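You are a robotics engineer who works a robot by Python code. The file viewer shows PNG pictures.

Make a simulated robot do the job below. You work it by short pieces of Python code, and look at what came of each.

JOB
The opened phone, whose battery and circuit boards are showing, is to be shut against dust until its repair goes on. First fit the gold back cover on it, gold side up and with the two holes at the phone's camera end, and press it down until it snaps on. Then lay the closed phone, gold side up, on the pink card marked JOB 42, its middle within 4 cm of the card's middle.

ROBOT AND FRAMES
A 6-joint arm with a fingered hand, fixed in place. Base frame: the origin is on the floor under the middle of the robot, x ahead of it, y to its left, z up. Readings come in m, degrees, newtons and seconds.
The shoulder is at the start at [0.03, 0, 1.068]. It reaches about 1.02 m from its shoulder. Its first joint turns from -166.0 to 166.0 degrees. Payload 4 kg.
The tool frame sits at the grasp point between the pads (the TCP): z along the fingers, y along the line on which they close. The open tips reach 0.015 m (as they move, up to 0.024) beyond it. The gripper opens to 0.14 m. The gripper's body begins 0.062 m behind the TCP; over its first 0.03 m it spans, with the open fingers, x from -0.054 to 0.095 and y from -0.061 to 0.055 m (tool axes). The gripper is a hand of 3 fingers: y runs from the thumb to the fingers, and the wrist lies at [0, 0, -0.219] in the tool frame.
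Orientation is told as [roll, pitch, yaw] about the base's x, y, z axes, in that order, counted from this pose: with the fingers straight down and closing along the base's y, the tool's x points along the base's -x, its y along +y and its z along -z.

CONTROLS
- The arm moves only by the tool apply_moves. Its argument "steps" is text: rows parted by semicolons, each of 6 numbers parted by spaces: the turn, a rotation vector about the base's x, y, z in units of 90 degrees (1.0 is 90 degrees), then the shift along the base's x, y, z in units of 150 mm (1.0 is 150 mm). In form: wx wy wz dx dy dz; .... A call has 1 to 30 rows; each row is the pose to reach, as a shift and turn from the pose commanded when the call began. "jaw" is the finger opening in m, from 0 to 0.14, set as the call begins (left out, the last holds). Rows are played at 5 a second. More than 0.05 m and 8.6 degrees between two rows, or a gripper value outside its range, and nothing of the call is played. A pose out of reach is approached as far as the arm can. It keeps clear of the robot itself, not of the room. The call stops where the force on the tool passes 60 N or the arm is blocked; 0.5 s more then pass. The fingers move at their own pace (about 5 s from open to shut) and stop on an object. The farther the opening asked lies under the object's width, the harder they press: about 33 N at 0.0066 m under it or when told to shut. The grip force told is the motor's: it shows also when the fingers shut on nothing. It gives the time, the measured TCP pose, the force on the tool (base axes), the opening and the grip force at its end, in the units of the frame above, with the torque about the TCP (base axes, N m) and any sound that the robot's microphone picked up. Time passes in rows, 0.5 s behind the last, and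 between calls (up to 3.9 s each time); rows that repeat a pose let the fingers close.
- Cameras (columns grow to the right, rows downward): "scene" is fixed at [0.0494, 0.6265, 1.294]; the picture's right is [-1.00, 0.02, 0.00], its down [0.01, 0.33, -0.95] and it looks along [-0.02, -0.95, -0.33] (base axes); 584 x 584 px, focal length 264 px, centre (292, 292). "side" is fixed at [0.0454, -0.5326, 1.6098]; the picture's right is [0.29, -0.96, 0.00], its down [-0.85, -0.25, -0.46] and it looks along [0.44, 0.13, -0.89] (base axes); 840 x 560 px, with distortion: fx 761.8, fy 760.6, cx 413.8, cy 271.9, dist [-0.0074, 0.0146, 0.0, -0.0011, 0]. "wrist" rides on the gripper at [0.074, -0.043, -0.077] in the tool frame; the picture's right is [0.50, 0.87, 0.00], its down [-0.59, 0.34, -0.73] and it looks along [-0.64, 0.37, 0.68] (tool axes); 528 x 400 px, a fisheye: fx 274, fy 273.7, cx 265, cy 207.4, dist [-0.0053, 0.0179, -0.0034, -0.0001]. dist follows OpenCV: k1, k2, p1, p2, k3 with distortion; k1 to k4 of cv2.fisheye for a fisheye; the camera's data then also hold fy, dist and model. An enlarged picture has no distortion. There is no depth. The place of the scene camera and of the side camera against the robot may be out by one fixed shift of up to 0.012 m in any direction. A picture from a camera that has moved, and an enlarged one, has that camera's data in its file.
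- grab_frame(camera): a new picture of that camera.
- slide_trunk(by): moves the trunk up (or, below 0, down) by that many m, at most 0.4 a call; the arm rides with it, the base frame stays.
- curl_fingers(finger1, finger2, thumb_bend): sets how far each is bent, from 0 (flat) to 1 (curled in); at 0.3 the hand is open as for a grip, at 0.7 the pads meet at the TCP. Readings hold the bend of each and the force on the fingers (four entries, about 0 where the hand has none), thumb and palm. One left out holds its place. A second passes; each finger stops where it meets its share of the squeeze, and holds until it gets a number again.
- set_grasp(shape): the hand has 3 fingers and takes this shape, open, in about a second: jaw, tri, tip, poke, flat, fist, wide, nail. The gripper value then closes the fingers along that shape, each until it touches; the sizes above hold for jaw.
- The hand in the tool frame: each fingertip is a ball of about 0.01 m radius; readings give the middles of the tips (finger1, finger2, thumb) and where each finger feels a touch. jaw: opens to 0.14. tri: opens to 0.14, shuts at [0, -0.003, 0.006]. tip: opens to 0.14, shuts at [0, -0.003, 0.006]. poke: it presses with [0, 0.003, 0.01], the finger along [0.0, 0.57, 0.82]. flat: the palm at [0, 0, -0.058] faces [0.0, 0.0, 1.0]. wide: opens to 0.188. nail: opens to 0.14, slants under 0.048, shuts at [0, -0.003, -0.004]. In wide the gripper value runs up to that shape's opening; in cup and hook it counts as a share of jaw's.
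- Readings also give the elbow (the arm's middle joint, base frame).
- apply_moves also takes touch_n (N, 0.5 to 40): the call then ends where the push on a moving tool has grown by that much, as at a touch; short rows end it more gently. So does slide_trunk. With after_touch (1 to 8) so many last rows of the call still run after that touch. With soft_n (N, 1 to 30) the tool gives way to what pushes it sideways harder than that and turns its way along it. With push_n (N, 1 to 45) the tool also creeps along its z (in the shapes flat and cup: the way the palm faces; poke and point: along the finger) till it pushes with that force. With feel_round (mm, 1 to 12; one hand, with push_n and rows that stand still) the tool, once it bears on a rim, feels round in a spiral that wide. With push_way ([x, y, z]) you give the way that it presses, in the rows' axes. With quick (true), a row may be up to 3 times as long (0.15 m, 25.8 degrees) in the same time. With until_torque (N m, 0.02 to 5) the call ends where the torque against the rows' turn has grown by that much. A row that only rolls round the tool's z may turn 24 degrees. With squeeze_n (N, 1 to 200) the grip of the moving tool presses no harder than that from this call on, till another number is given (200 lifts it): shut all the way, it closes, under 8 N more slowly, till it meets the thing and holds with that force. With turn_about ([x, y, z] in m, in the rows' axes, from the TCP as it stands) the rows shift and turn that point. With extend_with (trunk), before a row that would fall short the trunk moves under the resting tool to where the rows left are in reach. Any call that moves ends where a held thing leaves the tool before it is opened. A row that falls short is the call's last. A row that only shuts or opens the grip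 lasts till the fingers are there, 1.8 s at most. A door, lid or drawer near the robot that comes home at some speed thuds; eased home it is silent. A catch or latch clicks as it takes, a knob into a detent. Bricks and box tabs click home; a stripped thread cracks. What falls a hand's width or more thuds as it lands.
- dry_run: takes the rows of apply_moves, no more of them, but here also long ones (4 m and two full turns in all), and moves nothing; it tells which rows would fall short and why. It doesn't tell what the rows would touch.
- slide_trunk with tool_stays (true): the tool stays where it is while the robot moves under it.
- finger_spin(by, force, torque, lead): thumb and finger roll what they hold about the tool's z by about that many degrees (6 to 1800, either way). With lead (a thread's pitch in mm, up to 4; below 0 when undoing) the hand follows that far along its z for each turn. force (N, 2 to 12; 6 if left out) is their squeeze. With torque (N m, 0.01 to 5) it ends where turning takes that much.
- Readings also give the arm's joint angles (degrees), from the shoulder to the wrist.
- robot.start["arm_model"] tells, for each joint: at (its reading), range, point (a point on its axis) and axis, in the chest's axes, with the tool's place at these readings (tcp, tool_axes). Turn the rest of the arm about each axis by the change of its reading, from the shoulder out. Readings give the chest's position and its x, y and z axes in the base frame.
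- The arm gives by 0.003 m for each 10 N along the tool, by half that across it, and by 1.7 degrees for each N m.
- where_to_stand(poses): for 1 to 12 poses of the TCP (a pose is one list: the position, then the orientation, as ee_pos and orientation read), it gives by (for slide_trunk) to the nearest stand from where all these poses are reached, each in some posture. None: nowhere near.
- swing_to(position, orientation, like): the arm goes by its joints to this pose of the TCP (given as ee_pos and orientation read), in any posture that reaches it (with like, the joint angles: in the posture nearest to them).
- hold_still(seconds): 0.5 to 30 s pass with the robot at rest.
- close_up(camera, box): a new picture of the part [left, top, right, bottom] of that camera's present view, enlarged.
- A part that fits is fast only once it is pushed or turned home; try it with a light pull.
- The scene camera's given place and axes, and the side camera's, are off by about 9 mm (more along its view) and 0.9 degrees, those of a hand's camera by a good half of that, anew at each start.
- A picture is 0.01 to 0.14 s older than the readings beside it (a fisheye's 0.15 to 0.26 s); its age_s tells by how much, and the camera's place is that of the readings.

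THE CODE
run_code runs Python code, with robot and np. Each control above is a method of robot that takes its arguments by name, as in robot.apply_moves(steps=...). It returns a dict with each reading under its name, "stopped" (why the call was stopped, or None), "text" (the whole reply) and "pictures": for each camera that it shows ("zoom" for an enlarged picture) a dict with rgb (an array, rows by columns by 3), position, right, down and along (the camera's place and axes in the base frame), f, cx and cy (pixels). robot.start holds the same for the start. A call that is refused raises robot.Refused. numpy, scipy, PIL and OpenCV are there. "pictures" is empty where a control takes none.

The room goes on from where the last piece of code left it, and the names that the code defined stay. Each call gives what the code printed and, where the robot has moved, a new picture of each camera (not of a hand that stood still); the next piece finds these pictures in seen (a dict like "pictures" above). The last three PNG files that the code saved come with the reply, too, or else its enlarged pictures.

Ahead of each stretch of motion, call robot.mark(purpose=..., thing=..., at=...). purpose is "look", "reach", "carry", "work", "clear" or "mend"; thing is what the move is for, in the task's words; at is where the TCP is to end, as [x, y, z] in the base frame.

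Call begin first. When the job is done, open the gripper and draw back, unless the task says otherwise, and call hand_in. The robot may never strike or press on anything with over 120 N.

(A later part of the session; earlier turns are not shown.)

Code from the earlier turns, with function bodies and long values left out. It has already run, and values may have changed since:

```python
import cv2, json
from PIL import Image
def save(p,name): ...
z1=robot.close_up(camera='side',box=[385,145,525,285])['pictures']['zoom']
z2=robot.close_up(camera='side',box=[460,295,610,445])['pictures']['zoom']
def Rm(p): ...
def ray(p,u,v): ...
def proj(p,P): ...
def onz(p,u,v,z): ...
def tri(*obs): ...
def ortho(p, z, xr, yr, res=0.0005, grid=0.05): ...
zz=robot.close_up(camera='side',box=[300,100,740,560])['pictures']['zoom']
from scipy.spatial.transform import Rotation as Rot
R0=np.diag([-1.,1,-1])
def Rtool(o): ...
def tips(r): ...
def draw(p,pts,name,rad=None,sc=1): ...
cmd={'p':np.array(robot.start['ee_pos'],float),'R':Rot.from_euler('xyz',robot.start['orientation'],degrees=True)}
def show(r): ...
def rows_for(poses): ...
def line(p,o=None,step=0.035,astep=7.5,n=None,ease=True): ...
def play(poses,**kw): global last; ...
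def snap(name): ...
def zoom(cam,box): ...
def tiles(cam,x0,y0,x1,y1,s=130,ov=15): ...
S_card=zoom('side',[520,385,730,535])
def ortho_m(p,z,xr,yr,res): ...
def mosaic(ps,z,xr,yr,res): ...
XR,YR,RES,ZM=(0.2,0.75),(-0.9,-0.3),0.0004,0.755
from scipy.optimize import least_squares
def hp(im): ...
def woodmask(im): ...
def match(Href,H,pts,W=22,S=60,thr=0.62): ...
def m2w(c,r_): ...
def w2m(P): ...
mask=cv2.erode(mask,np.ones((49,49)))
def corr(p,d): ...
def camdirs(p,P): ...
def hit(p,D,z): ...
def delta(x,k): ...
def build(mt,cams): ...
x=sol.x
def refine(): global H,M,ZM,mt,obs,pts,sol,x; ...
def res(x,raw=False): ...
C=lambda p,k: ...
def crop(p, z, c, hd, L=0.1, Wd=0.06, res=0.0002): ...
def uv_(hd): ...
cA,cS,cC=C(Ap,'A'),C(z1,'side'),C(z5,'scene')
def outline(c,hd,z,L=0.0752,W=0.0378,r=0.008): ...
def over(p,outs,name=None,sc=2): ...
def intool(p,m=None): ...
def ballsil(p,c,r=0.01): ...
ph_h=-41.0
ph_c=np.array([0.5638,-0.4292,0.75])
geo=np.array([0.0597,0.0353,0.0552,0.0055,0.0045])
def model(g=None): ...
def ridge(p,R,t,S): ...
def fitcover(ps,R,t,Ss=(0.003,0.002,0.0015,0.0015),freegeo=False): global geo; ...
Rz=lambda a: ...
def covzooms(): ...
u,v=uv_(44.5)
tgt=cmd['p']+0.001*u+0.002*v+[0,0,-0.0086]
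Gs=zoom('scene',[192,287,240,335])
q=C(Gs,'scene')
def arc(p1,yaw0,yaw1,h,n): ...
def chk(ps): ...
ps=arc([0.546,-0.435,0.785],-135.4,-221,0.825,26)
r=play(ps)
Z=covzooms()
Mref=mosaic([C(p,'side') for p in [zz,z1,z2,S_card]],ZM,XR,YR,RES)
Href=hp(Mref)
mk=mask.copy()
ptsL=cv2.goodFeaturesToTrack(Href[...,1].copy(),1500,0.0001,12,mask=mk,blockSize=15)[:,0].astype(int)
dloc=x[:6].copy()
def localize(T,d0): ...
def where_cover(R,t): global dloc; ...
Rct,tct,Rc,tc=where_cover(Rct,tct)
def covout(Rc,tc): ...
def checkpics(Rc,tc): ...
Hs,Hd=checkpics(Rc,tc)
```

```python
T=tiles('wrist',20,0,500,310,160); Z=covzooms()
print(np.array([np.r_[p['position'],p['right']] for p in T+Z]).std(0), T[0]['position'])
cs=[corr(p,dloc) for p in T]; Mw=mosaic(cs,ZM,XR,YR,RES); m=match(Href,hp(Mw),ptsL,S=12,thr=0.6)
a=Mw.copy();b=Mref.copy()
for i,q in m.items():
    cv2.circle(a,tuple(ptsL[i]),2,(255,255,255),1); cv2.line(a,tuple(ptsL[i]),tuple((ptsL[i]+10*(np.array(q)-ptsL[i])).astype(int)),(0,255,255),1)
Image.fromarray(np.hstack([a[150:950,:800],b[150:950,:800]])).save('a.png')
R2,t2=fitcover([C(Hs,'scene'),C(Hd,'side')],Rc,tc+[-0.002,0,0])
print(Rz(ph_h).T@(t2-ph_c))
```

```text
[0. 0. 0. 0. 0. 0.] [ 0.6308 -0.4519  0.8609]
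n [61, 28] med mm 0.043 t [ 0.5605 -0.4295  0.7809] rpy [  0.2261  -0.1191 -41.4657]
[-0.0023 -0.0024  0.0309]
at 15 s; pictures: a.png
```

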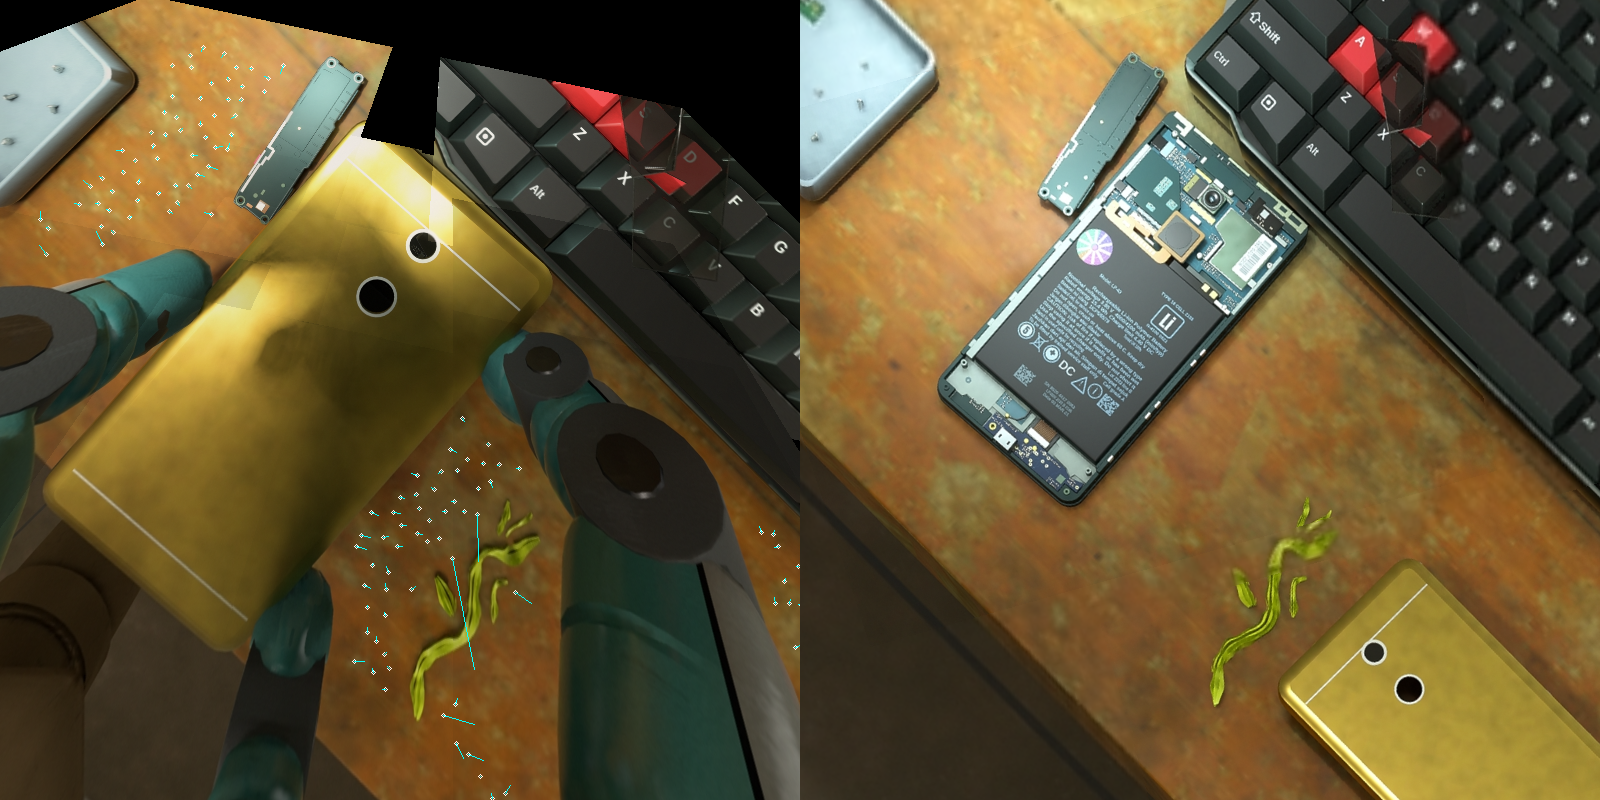

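```python
ZM=x[18]; Mref=mosaic([C(p,'side') for p in [zz,z1,z2,S_card]],ZM,XR,YR,RES); Href=hp(Mref)
u,v=uv_(ph_h)
rowsI=[]
for p in (cS,cA):
    row=[]
    for a,b in ((-1,1),(1,1),(-1,-1),(1,-1)):
        c=ph_c+a*0.066*u+b*0.029*v
        im=crop(p,0.7547,c,ph_h,0.014,0.014,0.00007); im=(255*(im/255.)**0.5).astype(np.uint8)
        for L,W,rr,col in ((0.0735,0.0363,0.0065,(255,0,0)),):
            P=outline(ph_c,ph_h,0.75,L,W,rr)-c
            cv2.polylines(im,[np.round(np.stack([200+P@u/0.00007,200-P@v/0.00007],1)).astype(np.int32)],True,col,1)
        row.append(im)
    rowsI.append(np.hstack(row))
Image.fromarray(np.vstack(rowsI)).save('a.png')
```

```text
at 15 s; pictures: a.png
```

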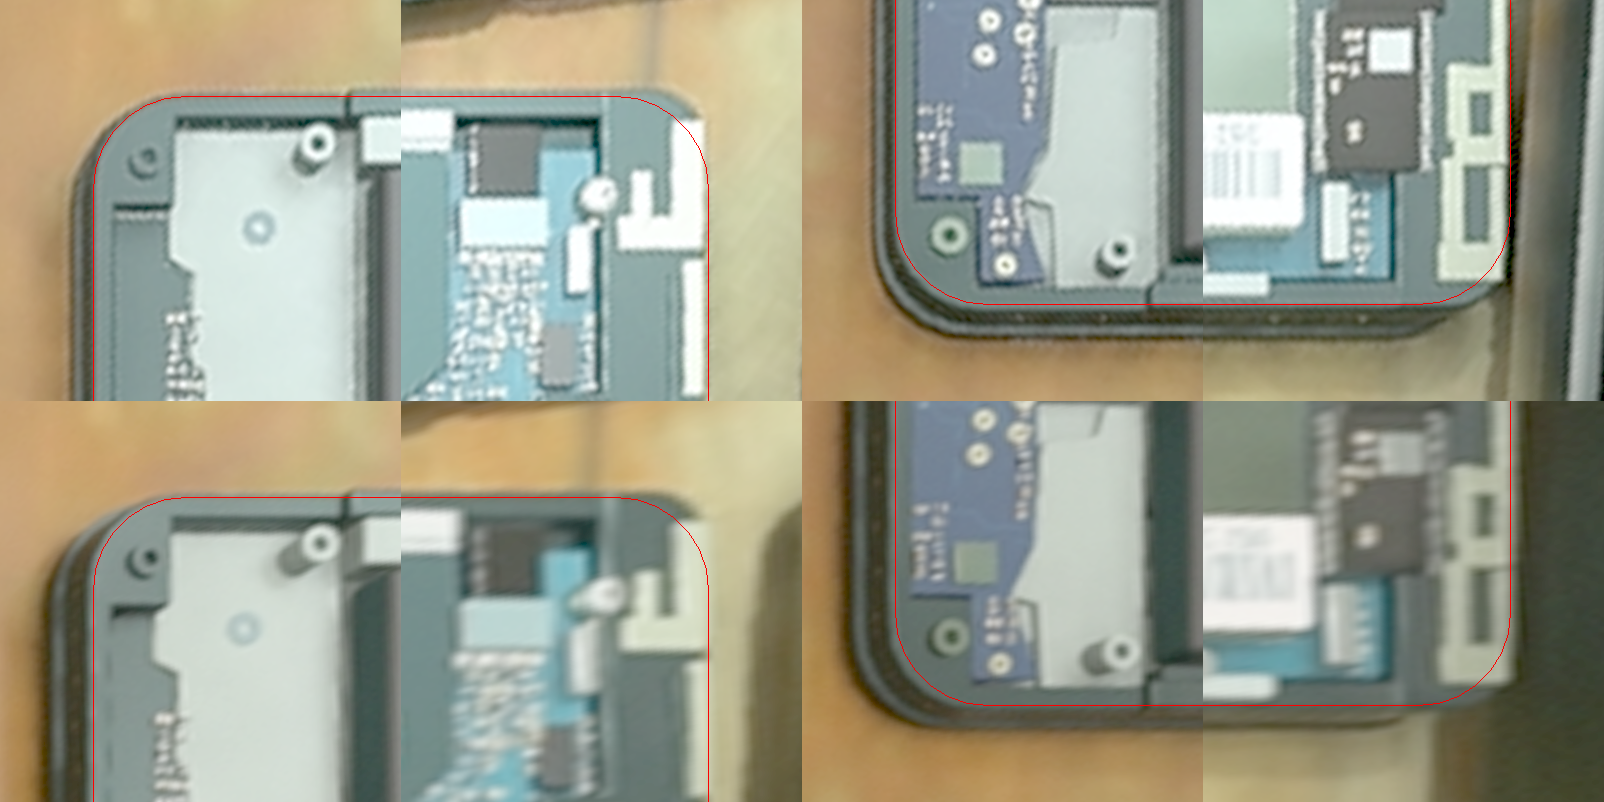

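```python
ph_c=ph_c-0.0001*u+0.0001*v
tgt=cmd['p']+0.00235*u+0.0025*v+[0,0,-0.016]; yaw=139.47
robot.mark(purpose='carry',thing='gold back cover',at=[float(a) for a in tgt-[0,0,0.004]])
ps=line(tgt,[0,0,yaw],n=4); r=play(ps+[ps[-1]])
Rct,tct,Rc,tc=where_cover(Rct,tct)
Hs,Hd=checkpics(Rc,tc)
R2,t2=fitcover([C(Hs,'scene'),C(Hd,'side')],Rc,tc);print(Rz(ph_h).T@(t2-ph_c))
```

```text
stopped None | time_s 16.8 | ee_pos [0.5511, -0.4351, 0.7695] | orientation [0.2, 0.1, 139.3] | force [-0.6, 0.0, 2.1] | wrist_torque [-0.06, -0.09, -0.02] | opening 0.1016 | gripper_force 10.4 | bend [0.43, 0.43, 0.4] | finger forces [5.8, 6.7, 0.0, 0.1, 12.2, 0.0] | fingertips [[0.0502, 0.0291, 0.0055], [-0.0512, 0.0284, 0.0064], [-0.0004, -0.0643, 0.0048]] | {'touch': [[0.0497, 0.021, 0.0066], [-0.0493, 0.0209, 0.0058], [0.0, -0.0569, 0.0046]], "joints allow a turn about the tool's z of": [80.0, -260.0]}
loc 134 0.074 [ 0.3098 -0.5011  0.1768] [ 0.0067 -0.0003 -0.001 ]
n [71, 32] med mm 0.028 t [ 0.0046 -0.0184  0.0045] rpy [-179.9703    0.6393   -0.23  ]
tool [ 0.5486 -0.4397  0.7705] [ -0.0945   0.1466 138.7029]
cover in phone frame [0.0002 0.0004 0.016 ] [ 0.1237 -0.7863 -0.0681]
n [80, 29] med mm 0.062 t [ 0.5642 -0.4288  0.7659] rpy [  0.0288  -0.7906 -41.102 ]
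[0.0002 0.0004 0.0159]
at 17 s; pictures: scene, wrist, side, a.png, b.png
```

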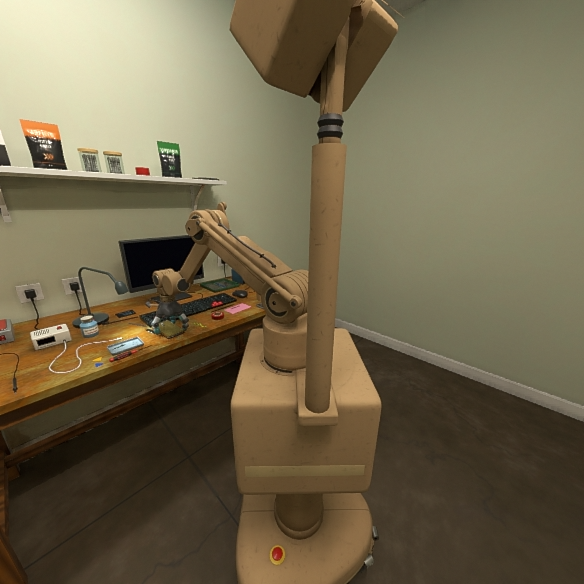

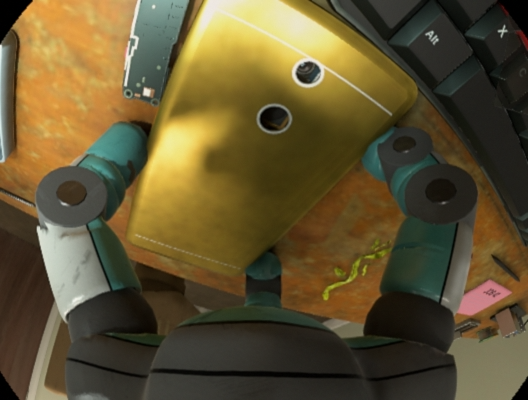

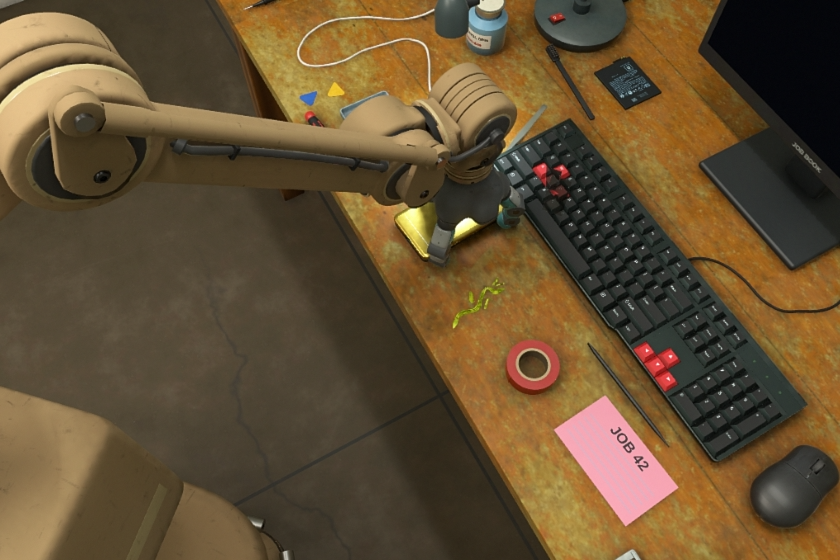

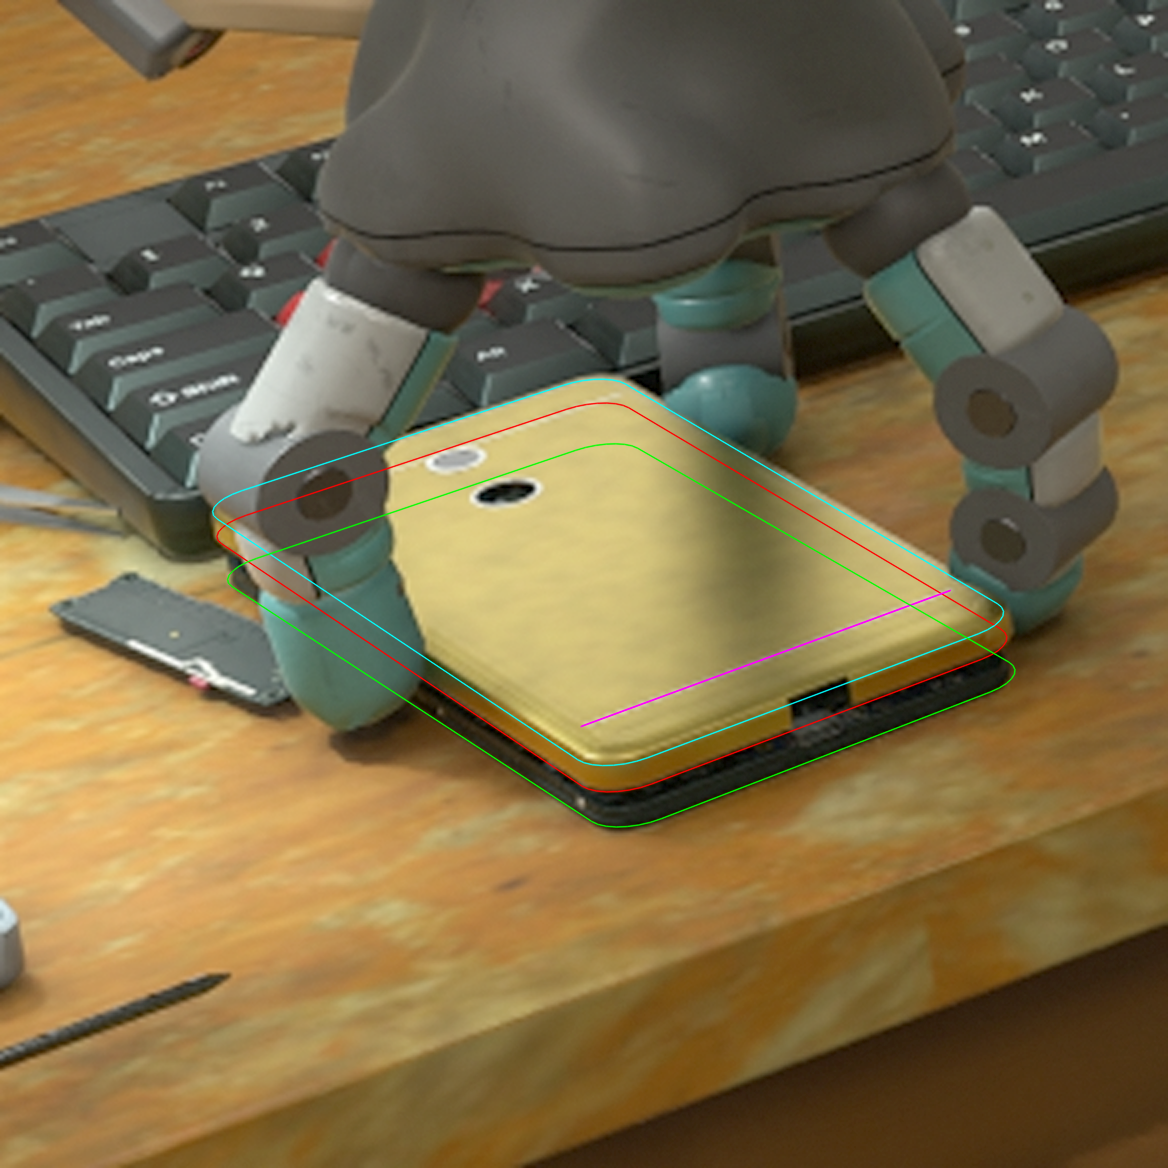

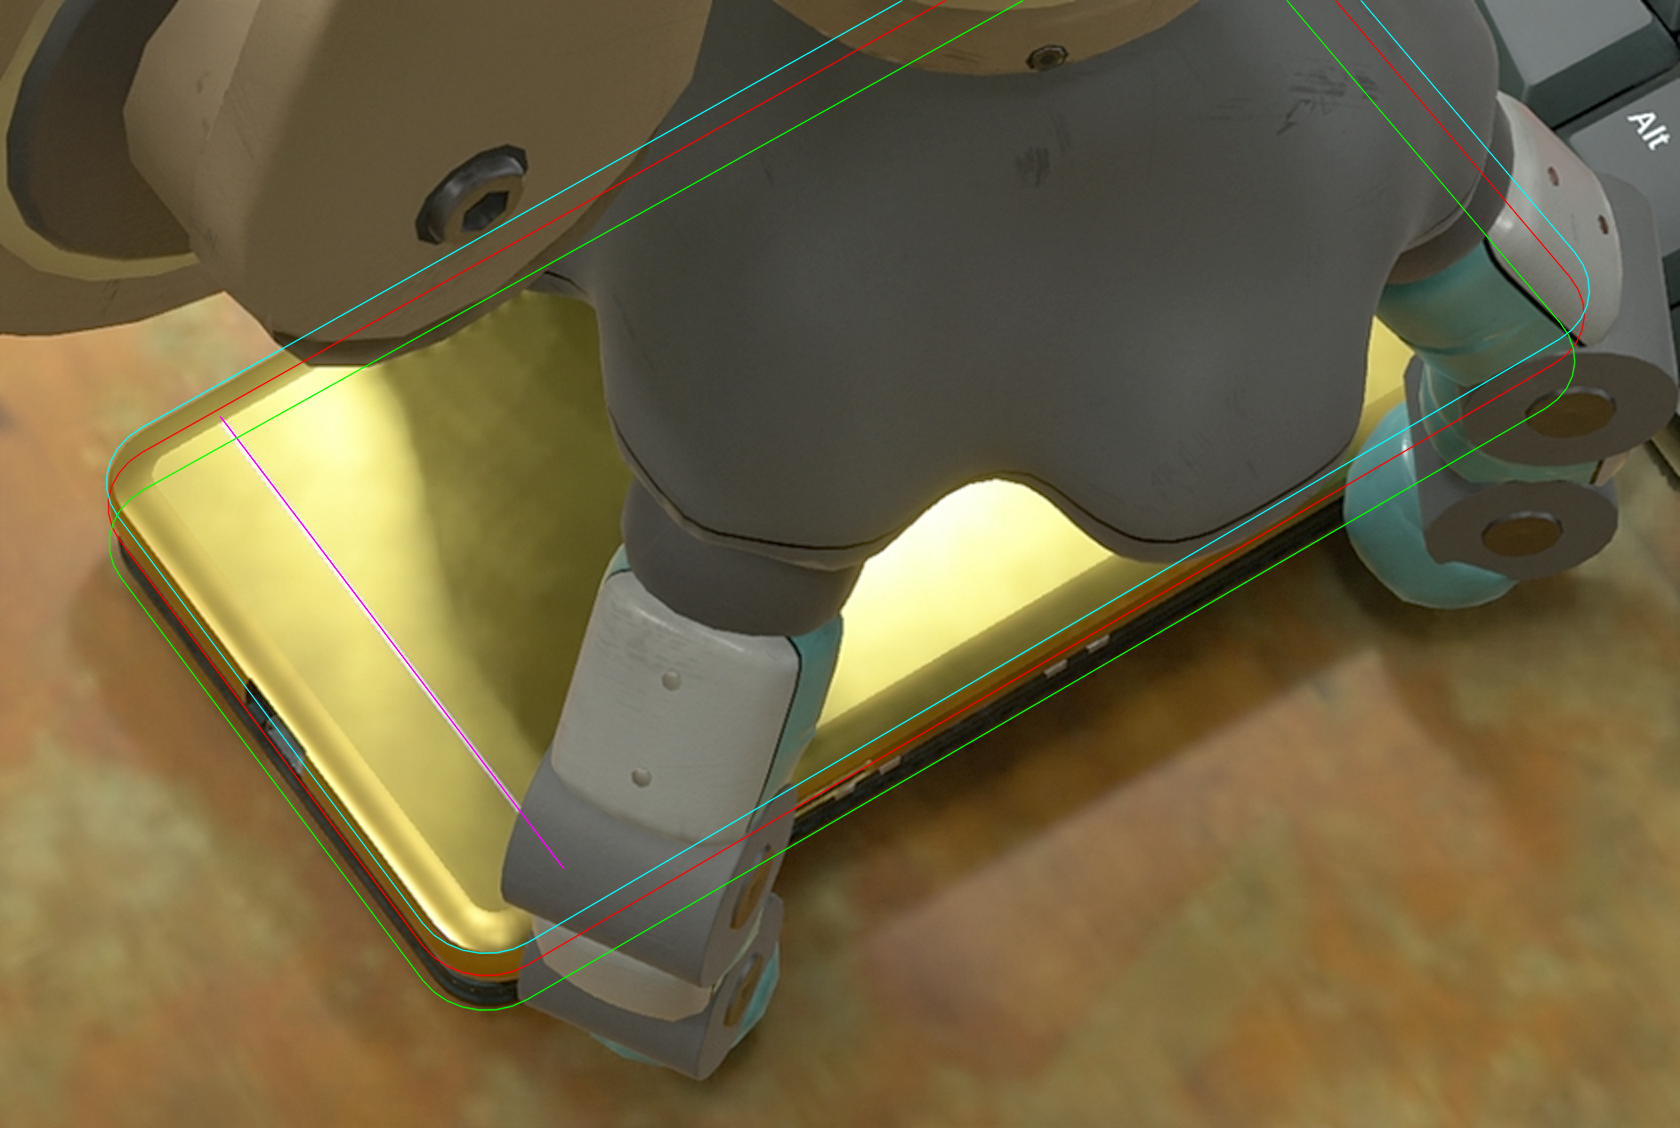

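```python
K1=zoom('wrist',[290,0,460,170]); q=corr(K1,dloc)
over(q,covout(Rc,tc)[:2]+[outline(ph_c,ph_h,0.7515)],'a.png',2)
c=ph_c+0.07*u
ims=[]
for zk in (0.75,0.758,0.764):
    row=[]
    for p in (cS,cA,q):
        im=crop(p,zk,c,ph_h,0.025,0.07,0.0003); im=(255*(im/255.)**0.5).astype(np.uint8)
        P=outline(ph_c,ph_h,0.75)-c
        cv2.polylines(im,[np.round(np.stack([83+P@u/0.0003,233-P@v/0.0003],1)).astype(np.int32)],True,(255,0,0),1); row.append(im)
    ims+=row
Image.fromarray(np.hstack(ims)).save('b.png')
```

```text
at 17 s; pictures: a.png, b.png
```

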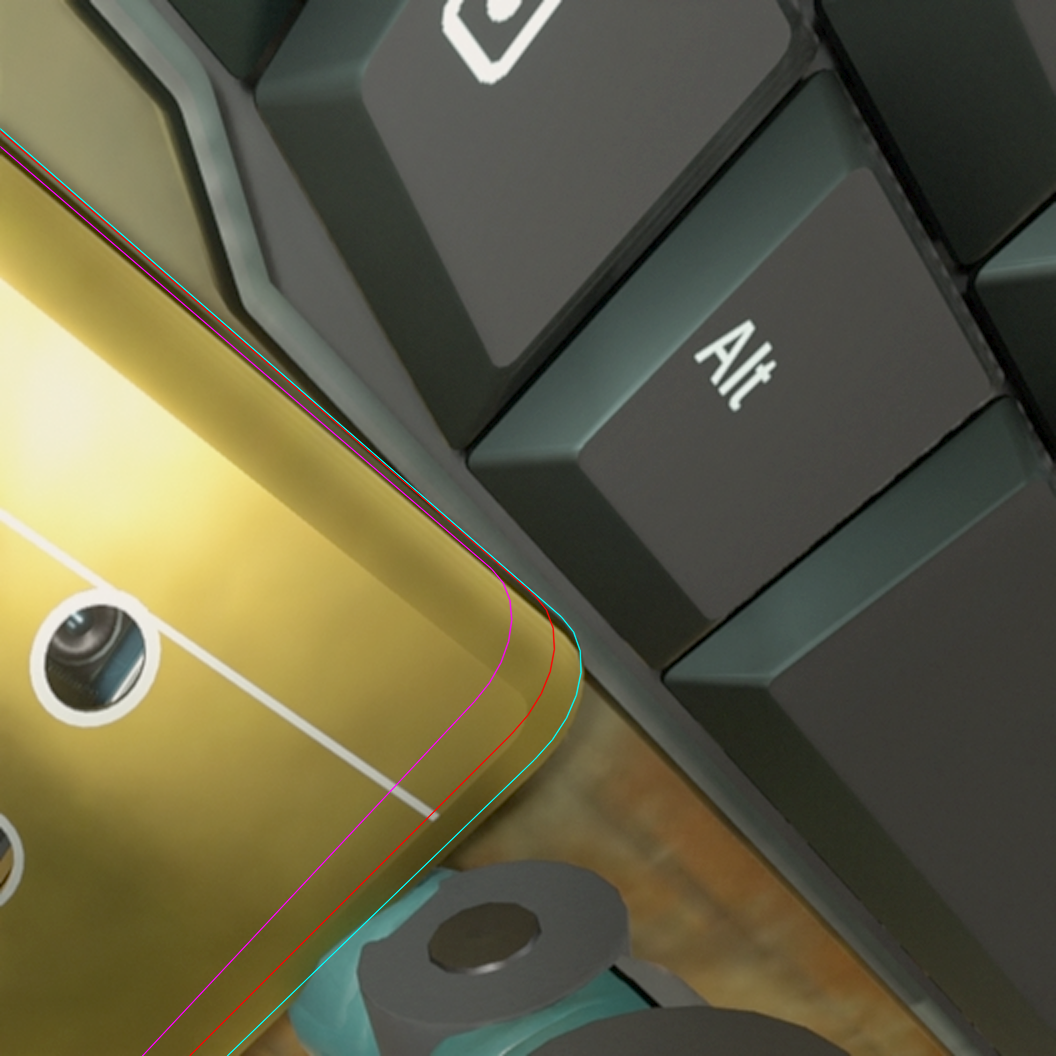

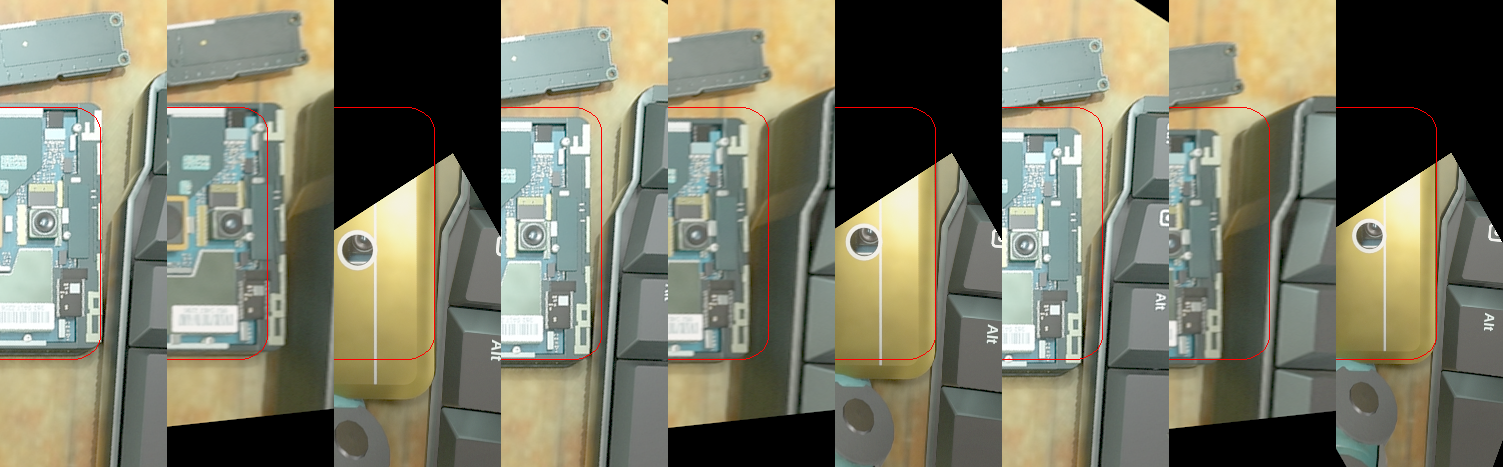

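```python
tgt=cmd['p']-0.0015*u-0.0002*v
robot.mark(purpose='carry',thing='gold back cover',at=[float(a) for a in tgt-[0,0,0.004]])
ps=line(tgt,n=1); r=play(ps*4)
Rct,tct,Rc,tc=where_cover(Rct,tct)
K1=zoom('wrist',[290,0,460,170]); q=corr(K1,dloc)
over(q,covout(Rc,tc)[:2]+[outline(ph_c,ph_h,0.7515)],'a.png',2);
```

```text
stopped None | time_s 18.1 | ee_pos [0.5477, -0.4335, 0.7689] | orientation [0.2, 0.1, 139.3] | force [0.5, -0.6, 0.9] | wrist_torque [-0.1, -0.09, 0.01] | opening 0.1013 | gripper_force 10.3 | bend [0.43, 0.43, 0.4] | finger forces [5.4, 7.3, 0.0, 0.1, 12.5, 0.1] | fingertips [[0.0502, 0.0291, 0.0055], [-0.0512, 0.0284, 0.0064], [-0.0004, -0.0643, 0.0048]] | {'mean force': [0.27, -0.42, 1.07], 'touch': [[0.0503, 0.0214, 0.0059], [-0.0494, 0.0222, 0.006], [0.0005, -0.0563, 0.0059]], "joints allow a turn about the tool's z of": [80.0, -260.0]}
loc 134 0.072 [ 0.3771 -0.5518  0.2894] [ 0.0066  0.001  -0.0018]
n [71, 32] med mm 0.027 t [ 0.0047 -0.0184  0.0045] rpy [179.9909   0.6801  -0.2584]
tool [ 0.5476 -0.4388  0.7702] [ -0.0988   0.1534 138.7424]
cover in phone frame [-0.0011  0.0004  0.0158] [ 0.0891 -0.8339 -0.0004]
at 18 s; pictures: scene, wrist, side, a.png
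```

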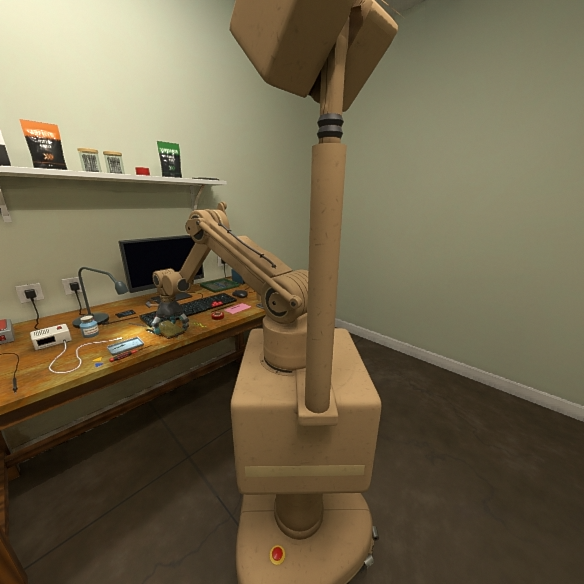

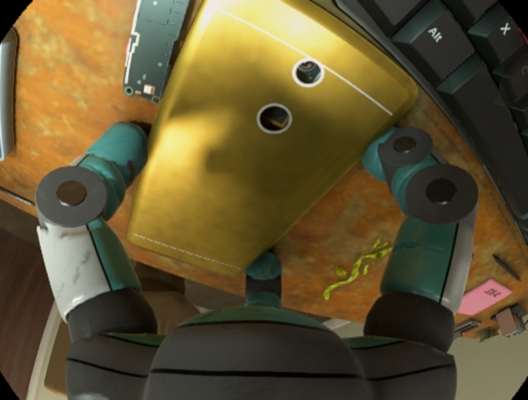

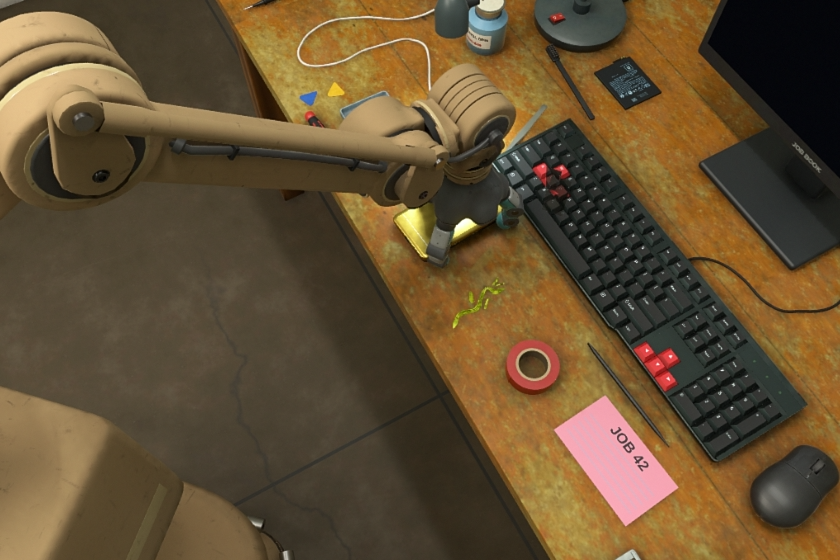

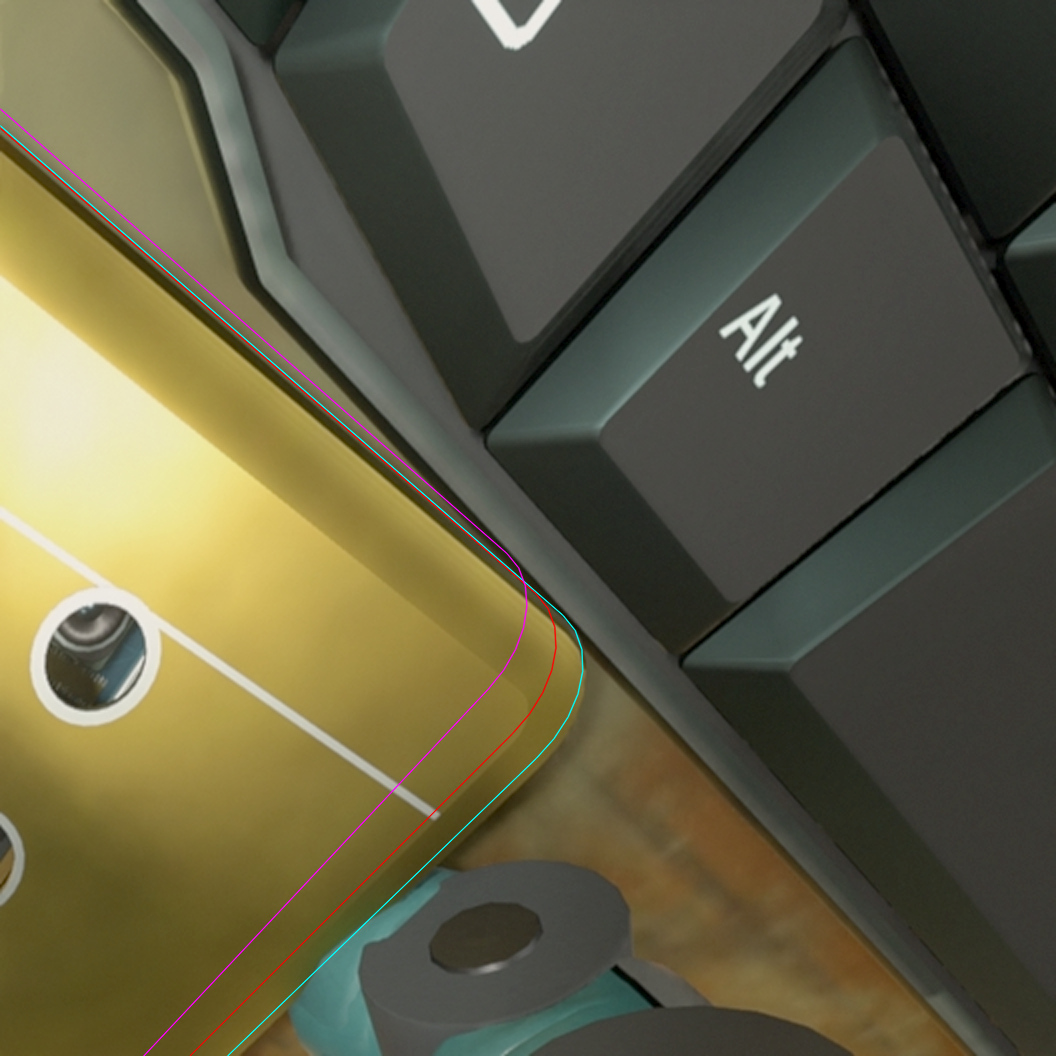

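```python
tgt=cmd['p']-0.0015*u-0.0002*v
robot.mark(purpose='carry',thing='gold back cover',at=[float(a) for a in tgt-[0,0,0.004]])
ps=line(tgt,n=1); r=play(ps*3)
Rct,tct,Rc,tc=where_cover(Rct,tct)
K1=zoom('wrist',[290,0,460,170]); q=corr(K1,dloc)
over(q,covout(Rc,tc)[:2]+[outline(ph_c,ph_h,0.7515)],'a.png',1);
```

```text
stopped None | time_s 19.2 | ee_pos [0.5472, -0.4335, 0.7691] | orientation [0.0, -0.1, 139.3] | force [0.3, 0.2, -1.1] | wrist_torque [-0.01, -0.02, -0.02] | opening 0.1011 | gripper_force 9.9 | bend [0.43, 0.43, 0.4] | finger forces [5.5, 7.0, 0.0, 0.0, 12.5, 0.0] | fingertips [[0.0502, 0.0291, 0.0055], [-0.0512, 0.0284, 0.0064], [-0.0004, -0.0643, 0.0048]] | {'mean force': [0.04, -0.12, -0.08], 'touch': [[0.0499, 0.0216, 0.0059], [-0.0503, 0.0209, 0.0061], [-0.0002, -0.0578, 0.0048]], "joints allow a turn about the tool's z of": [80.0, -260.0]}
loc 130 0.08 [ 0.3335 -0.6536  0.2348] [ 0.0069 -0.0001 -0.0036]
n [71, 32] med mm 0.034 t [ 0.0047 -0.0184  0.0046] rpy [-179.9984    0.0912   -0.2402]
tool [ 0.5458 -0.4388  0.7697] [ -0.1214  -0.0265 138.7501]
cover in phone frame [-0.0024 -0.0007  0.0152] [ 0.1231 -0.0652 -0.0099]
at 19 s; pictures: scene, wrist, side, a.png
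```

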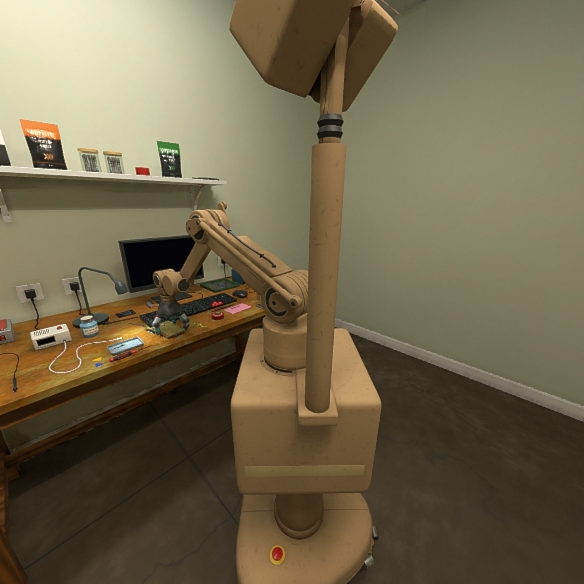

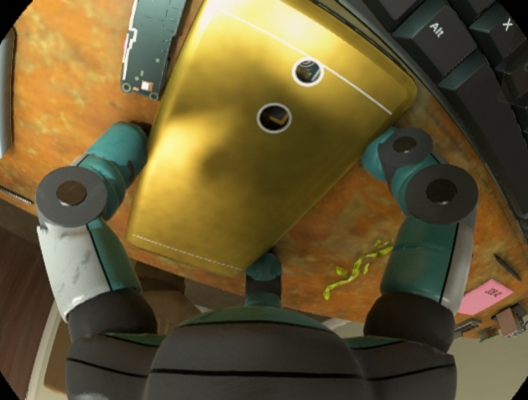

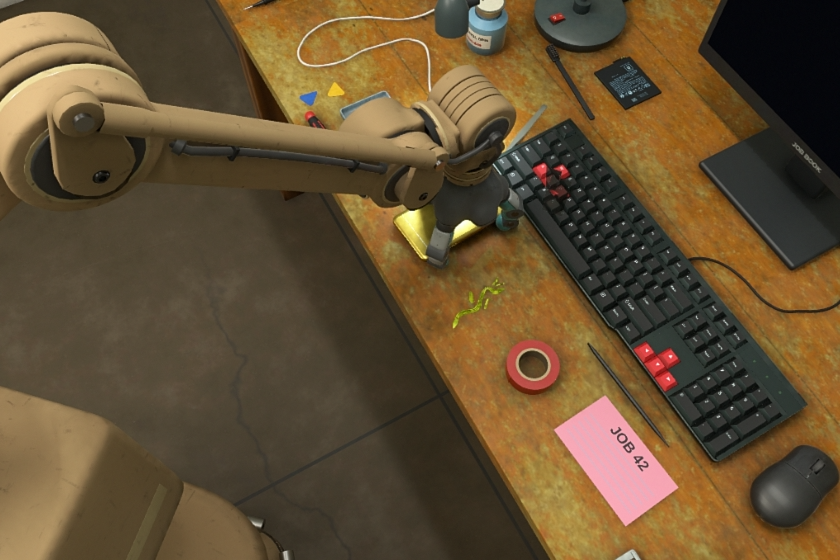

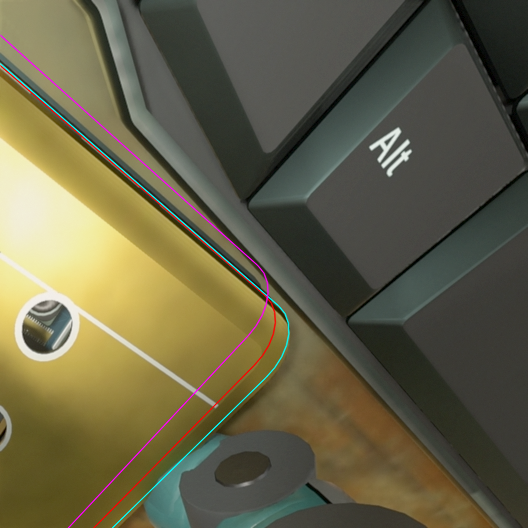

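```python
p0=cmd['p'].copy()
tgt=p0+0.0012*u+0.0005*v+[0,0,-0.004]
robot.mark(purpose='carry',thing='gold back cover',at=[float(a) for a in tgt])
R_=cmd['R']
ps=[(p0+0.0004*u+0.0003*v+[0,0,-0.0012],R_),(p0+0.001*u+0.0005*v+[0,0,-0.0024],R_),(tgt+[0,0,0.0007],R_),(tgt,R_),(tgt,R_),(tgt,R_)]
r=play(ps,touch_n=5)
Rct,tct,Rc,tc=where_cover(Rct,tct)
Hs,Hd=checkpics(Rc,tc)
K1=zoom('wrist',[290,0,460,170]); q=corr(K1,dloc)
over(q,[outline(ph_c,ph_h,0.7515)],'c.png',1);
```

```text
stopped stopped in row 3: the force on the tool changed by as much as was asked; the commanded pose now lies on the row's line, as far along as the tool got | time_s 20.4 | ee_pos [0.5499, -0.4346, 0.7672] | orientation [0.1, 0.0, 139.3] | force [0.2, 1.2, 1.4] | wrist_torque [-0.1, -0.02, -0.02] | opening 0.1005 | gripper_force 9.8 | bend [0.43, 0.43, 0.4] | finger forces [7.1, 7.1, 0.1, 0.0, 12.7, 0.0] | fingertips [[0.0502, 0.0291, 0.0055], [-0.0512, 0.0284, 0.0064], [-0.0004, -0.0643, 0.0048]] | {'touch': [[0.0503, 0.022, 0.0089], [-0.05, 0.0212, 0.0055], [-0.0007, -0.057, 0.0057]], "joints allow a turn about the tool's z of": [80.0, -260.0], 'stopped in row 3': "the force on the tool changed by as much as was asked; the commanded pose now lies on the row's line, as far along as the tool got"}
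loc 131 0.068 [ 0.3363 -0.6848  0.3278] [ 0.0066 -0.0007 -0.0024]
n [71, 32] med mm 0.035 t [ 0.0047 -0.0184  0.0045] rpy [179.9206   0.2127  -0.2411]
tool [ 0.5468 -0.4386  0.7687] [ -0.002    0.0128 138.734 ]
cover in phone frame [-0.0018  0.0001  0.0142] [-0.0774 -0.2255 -0.0249]
at 20 s; pictures: scene, wrist, side, a.png, b.png, c.png
```

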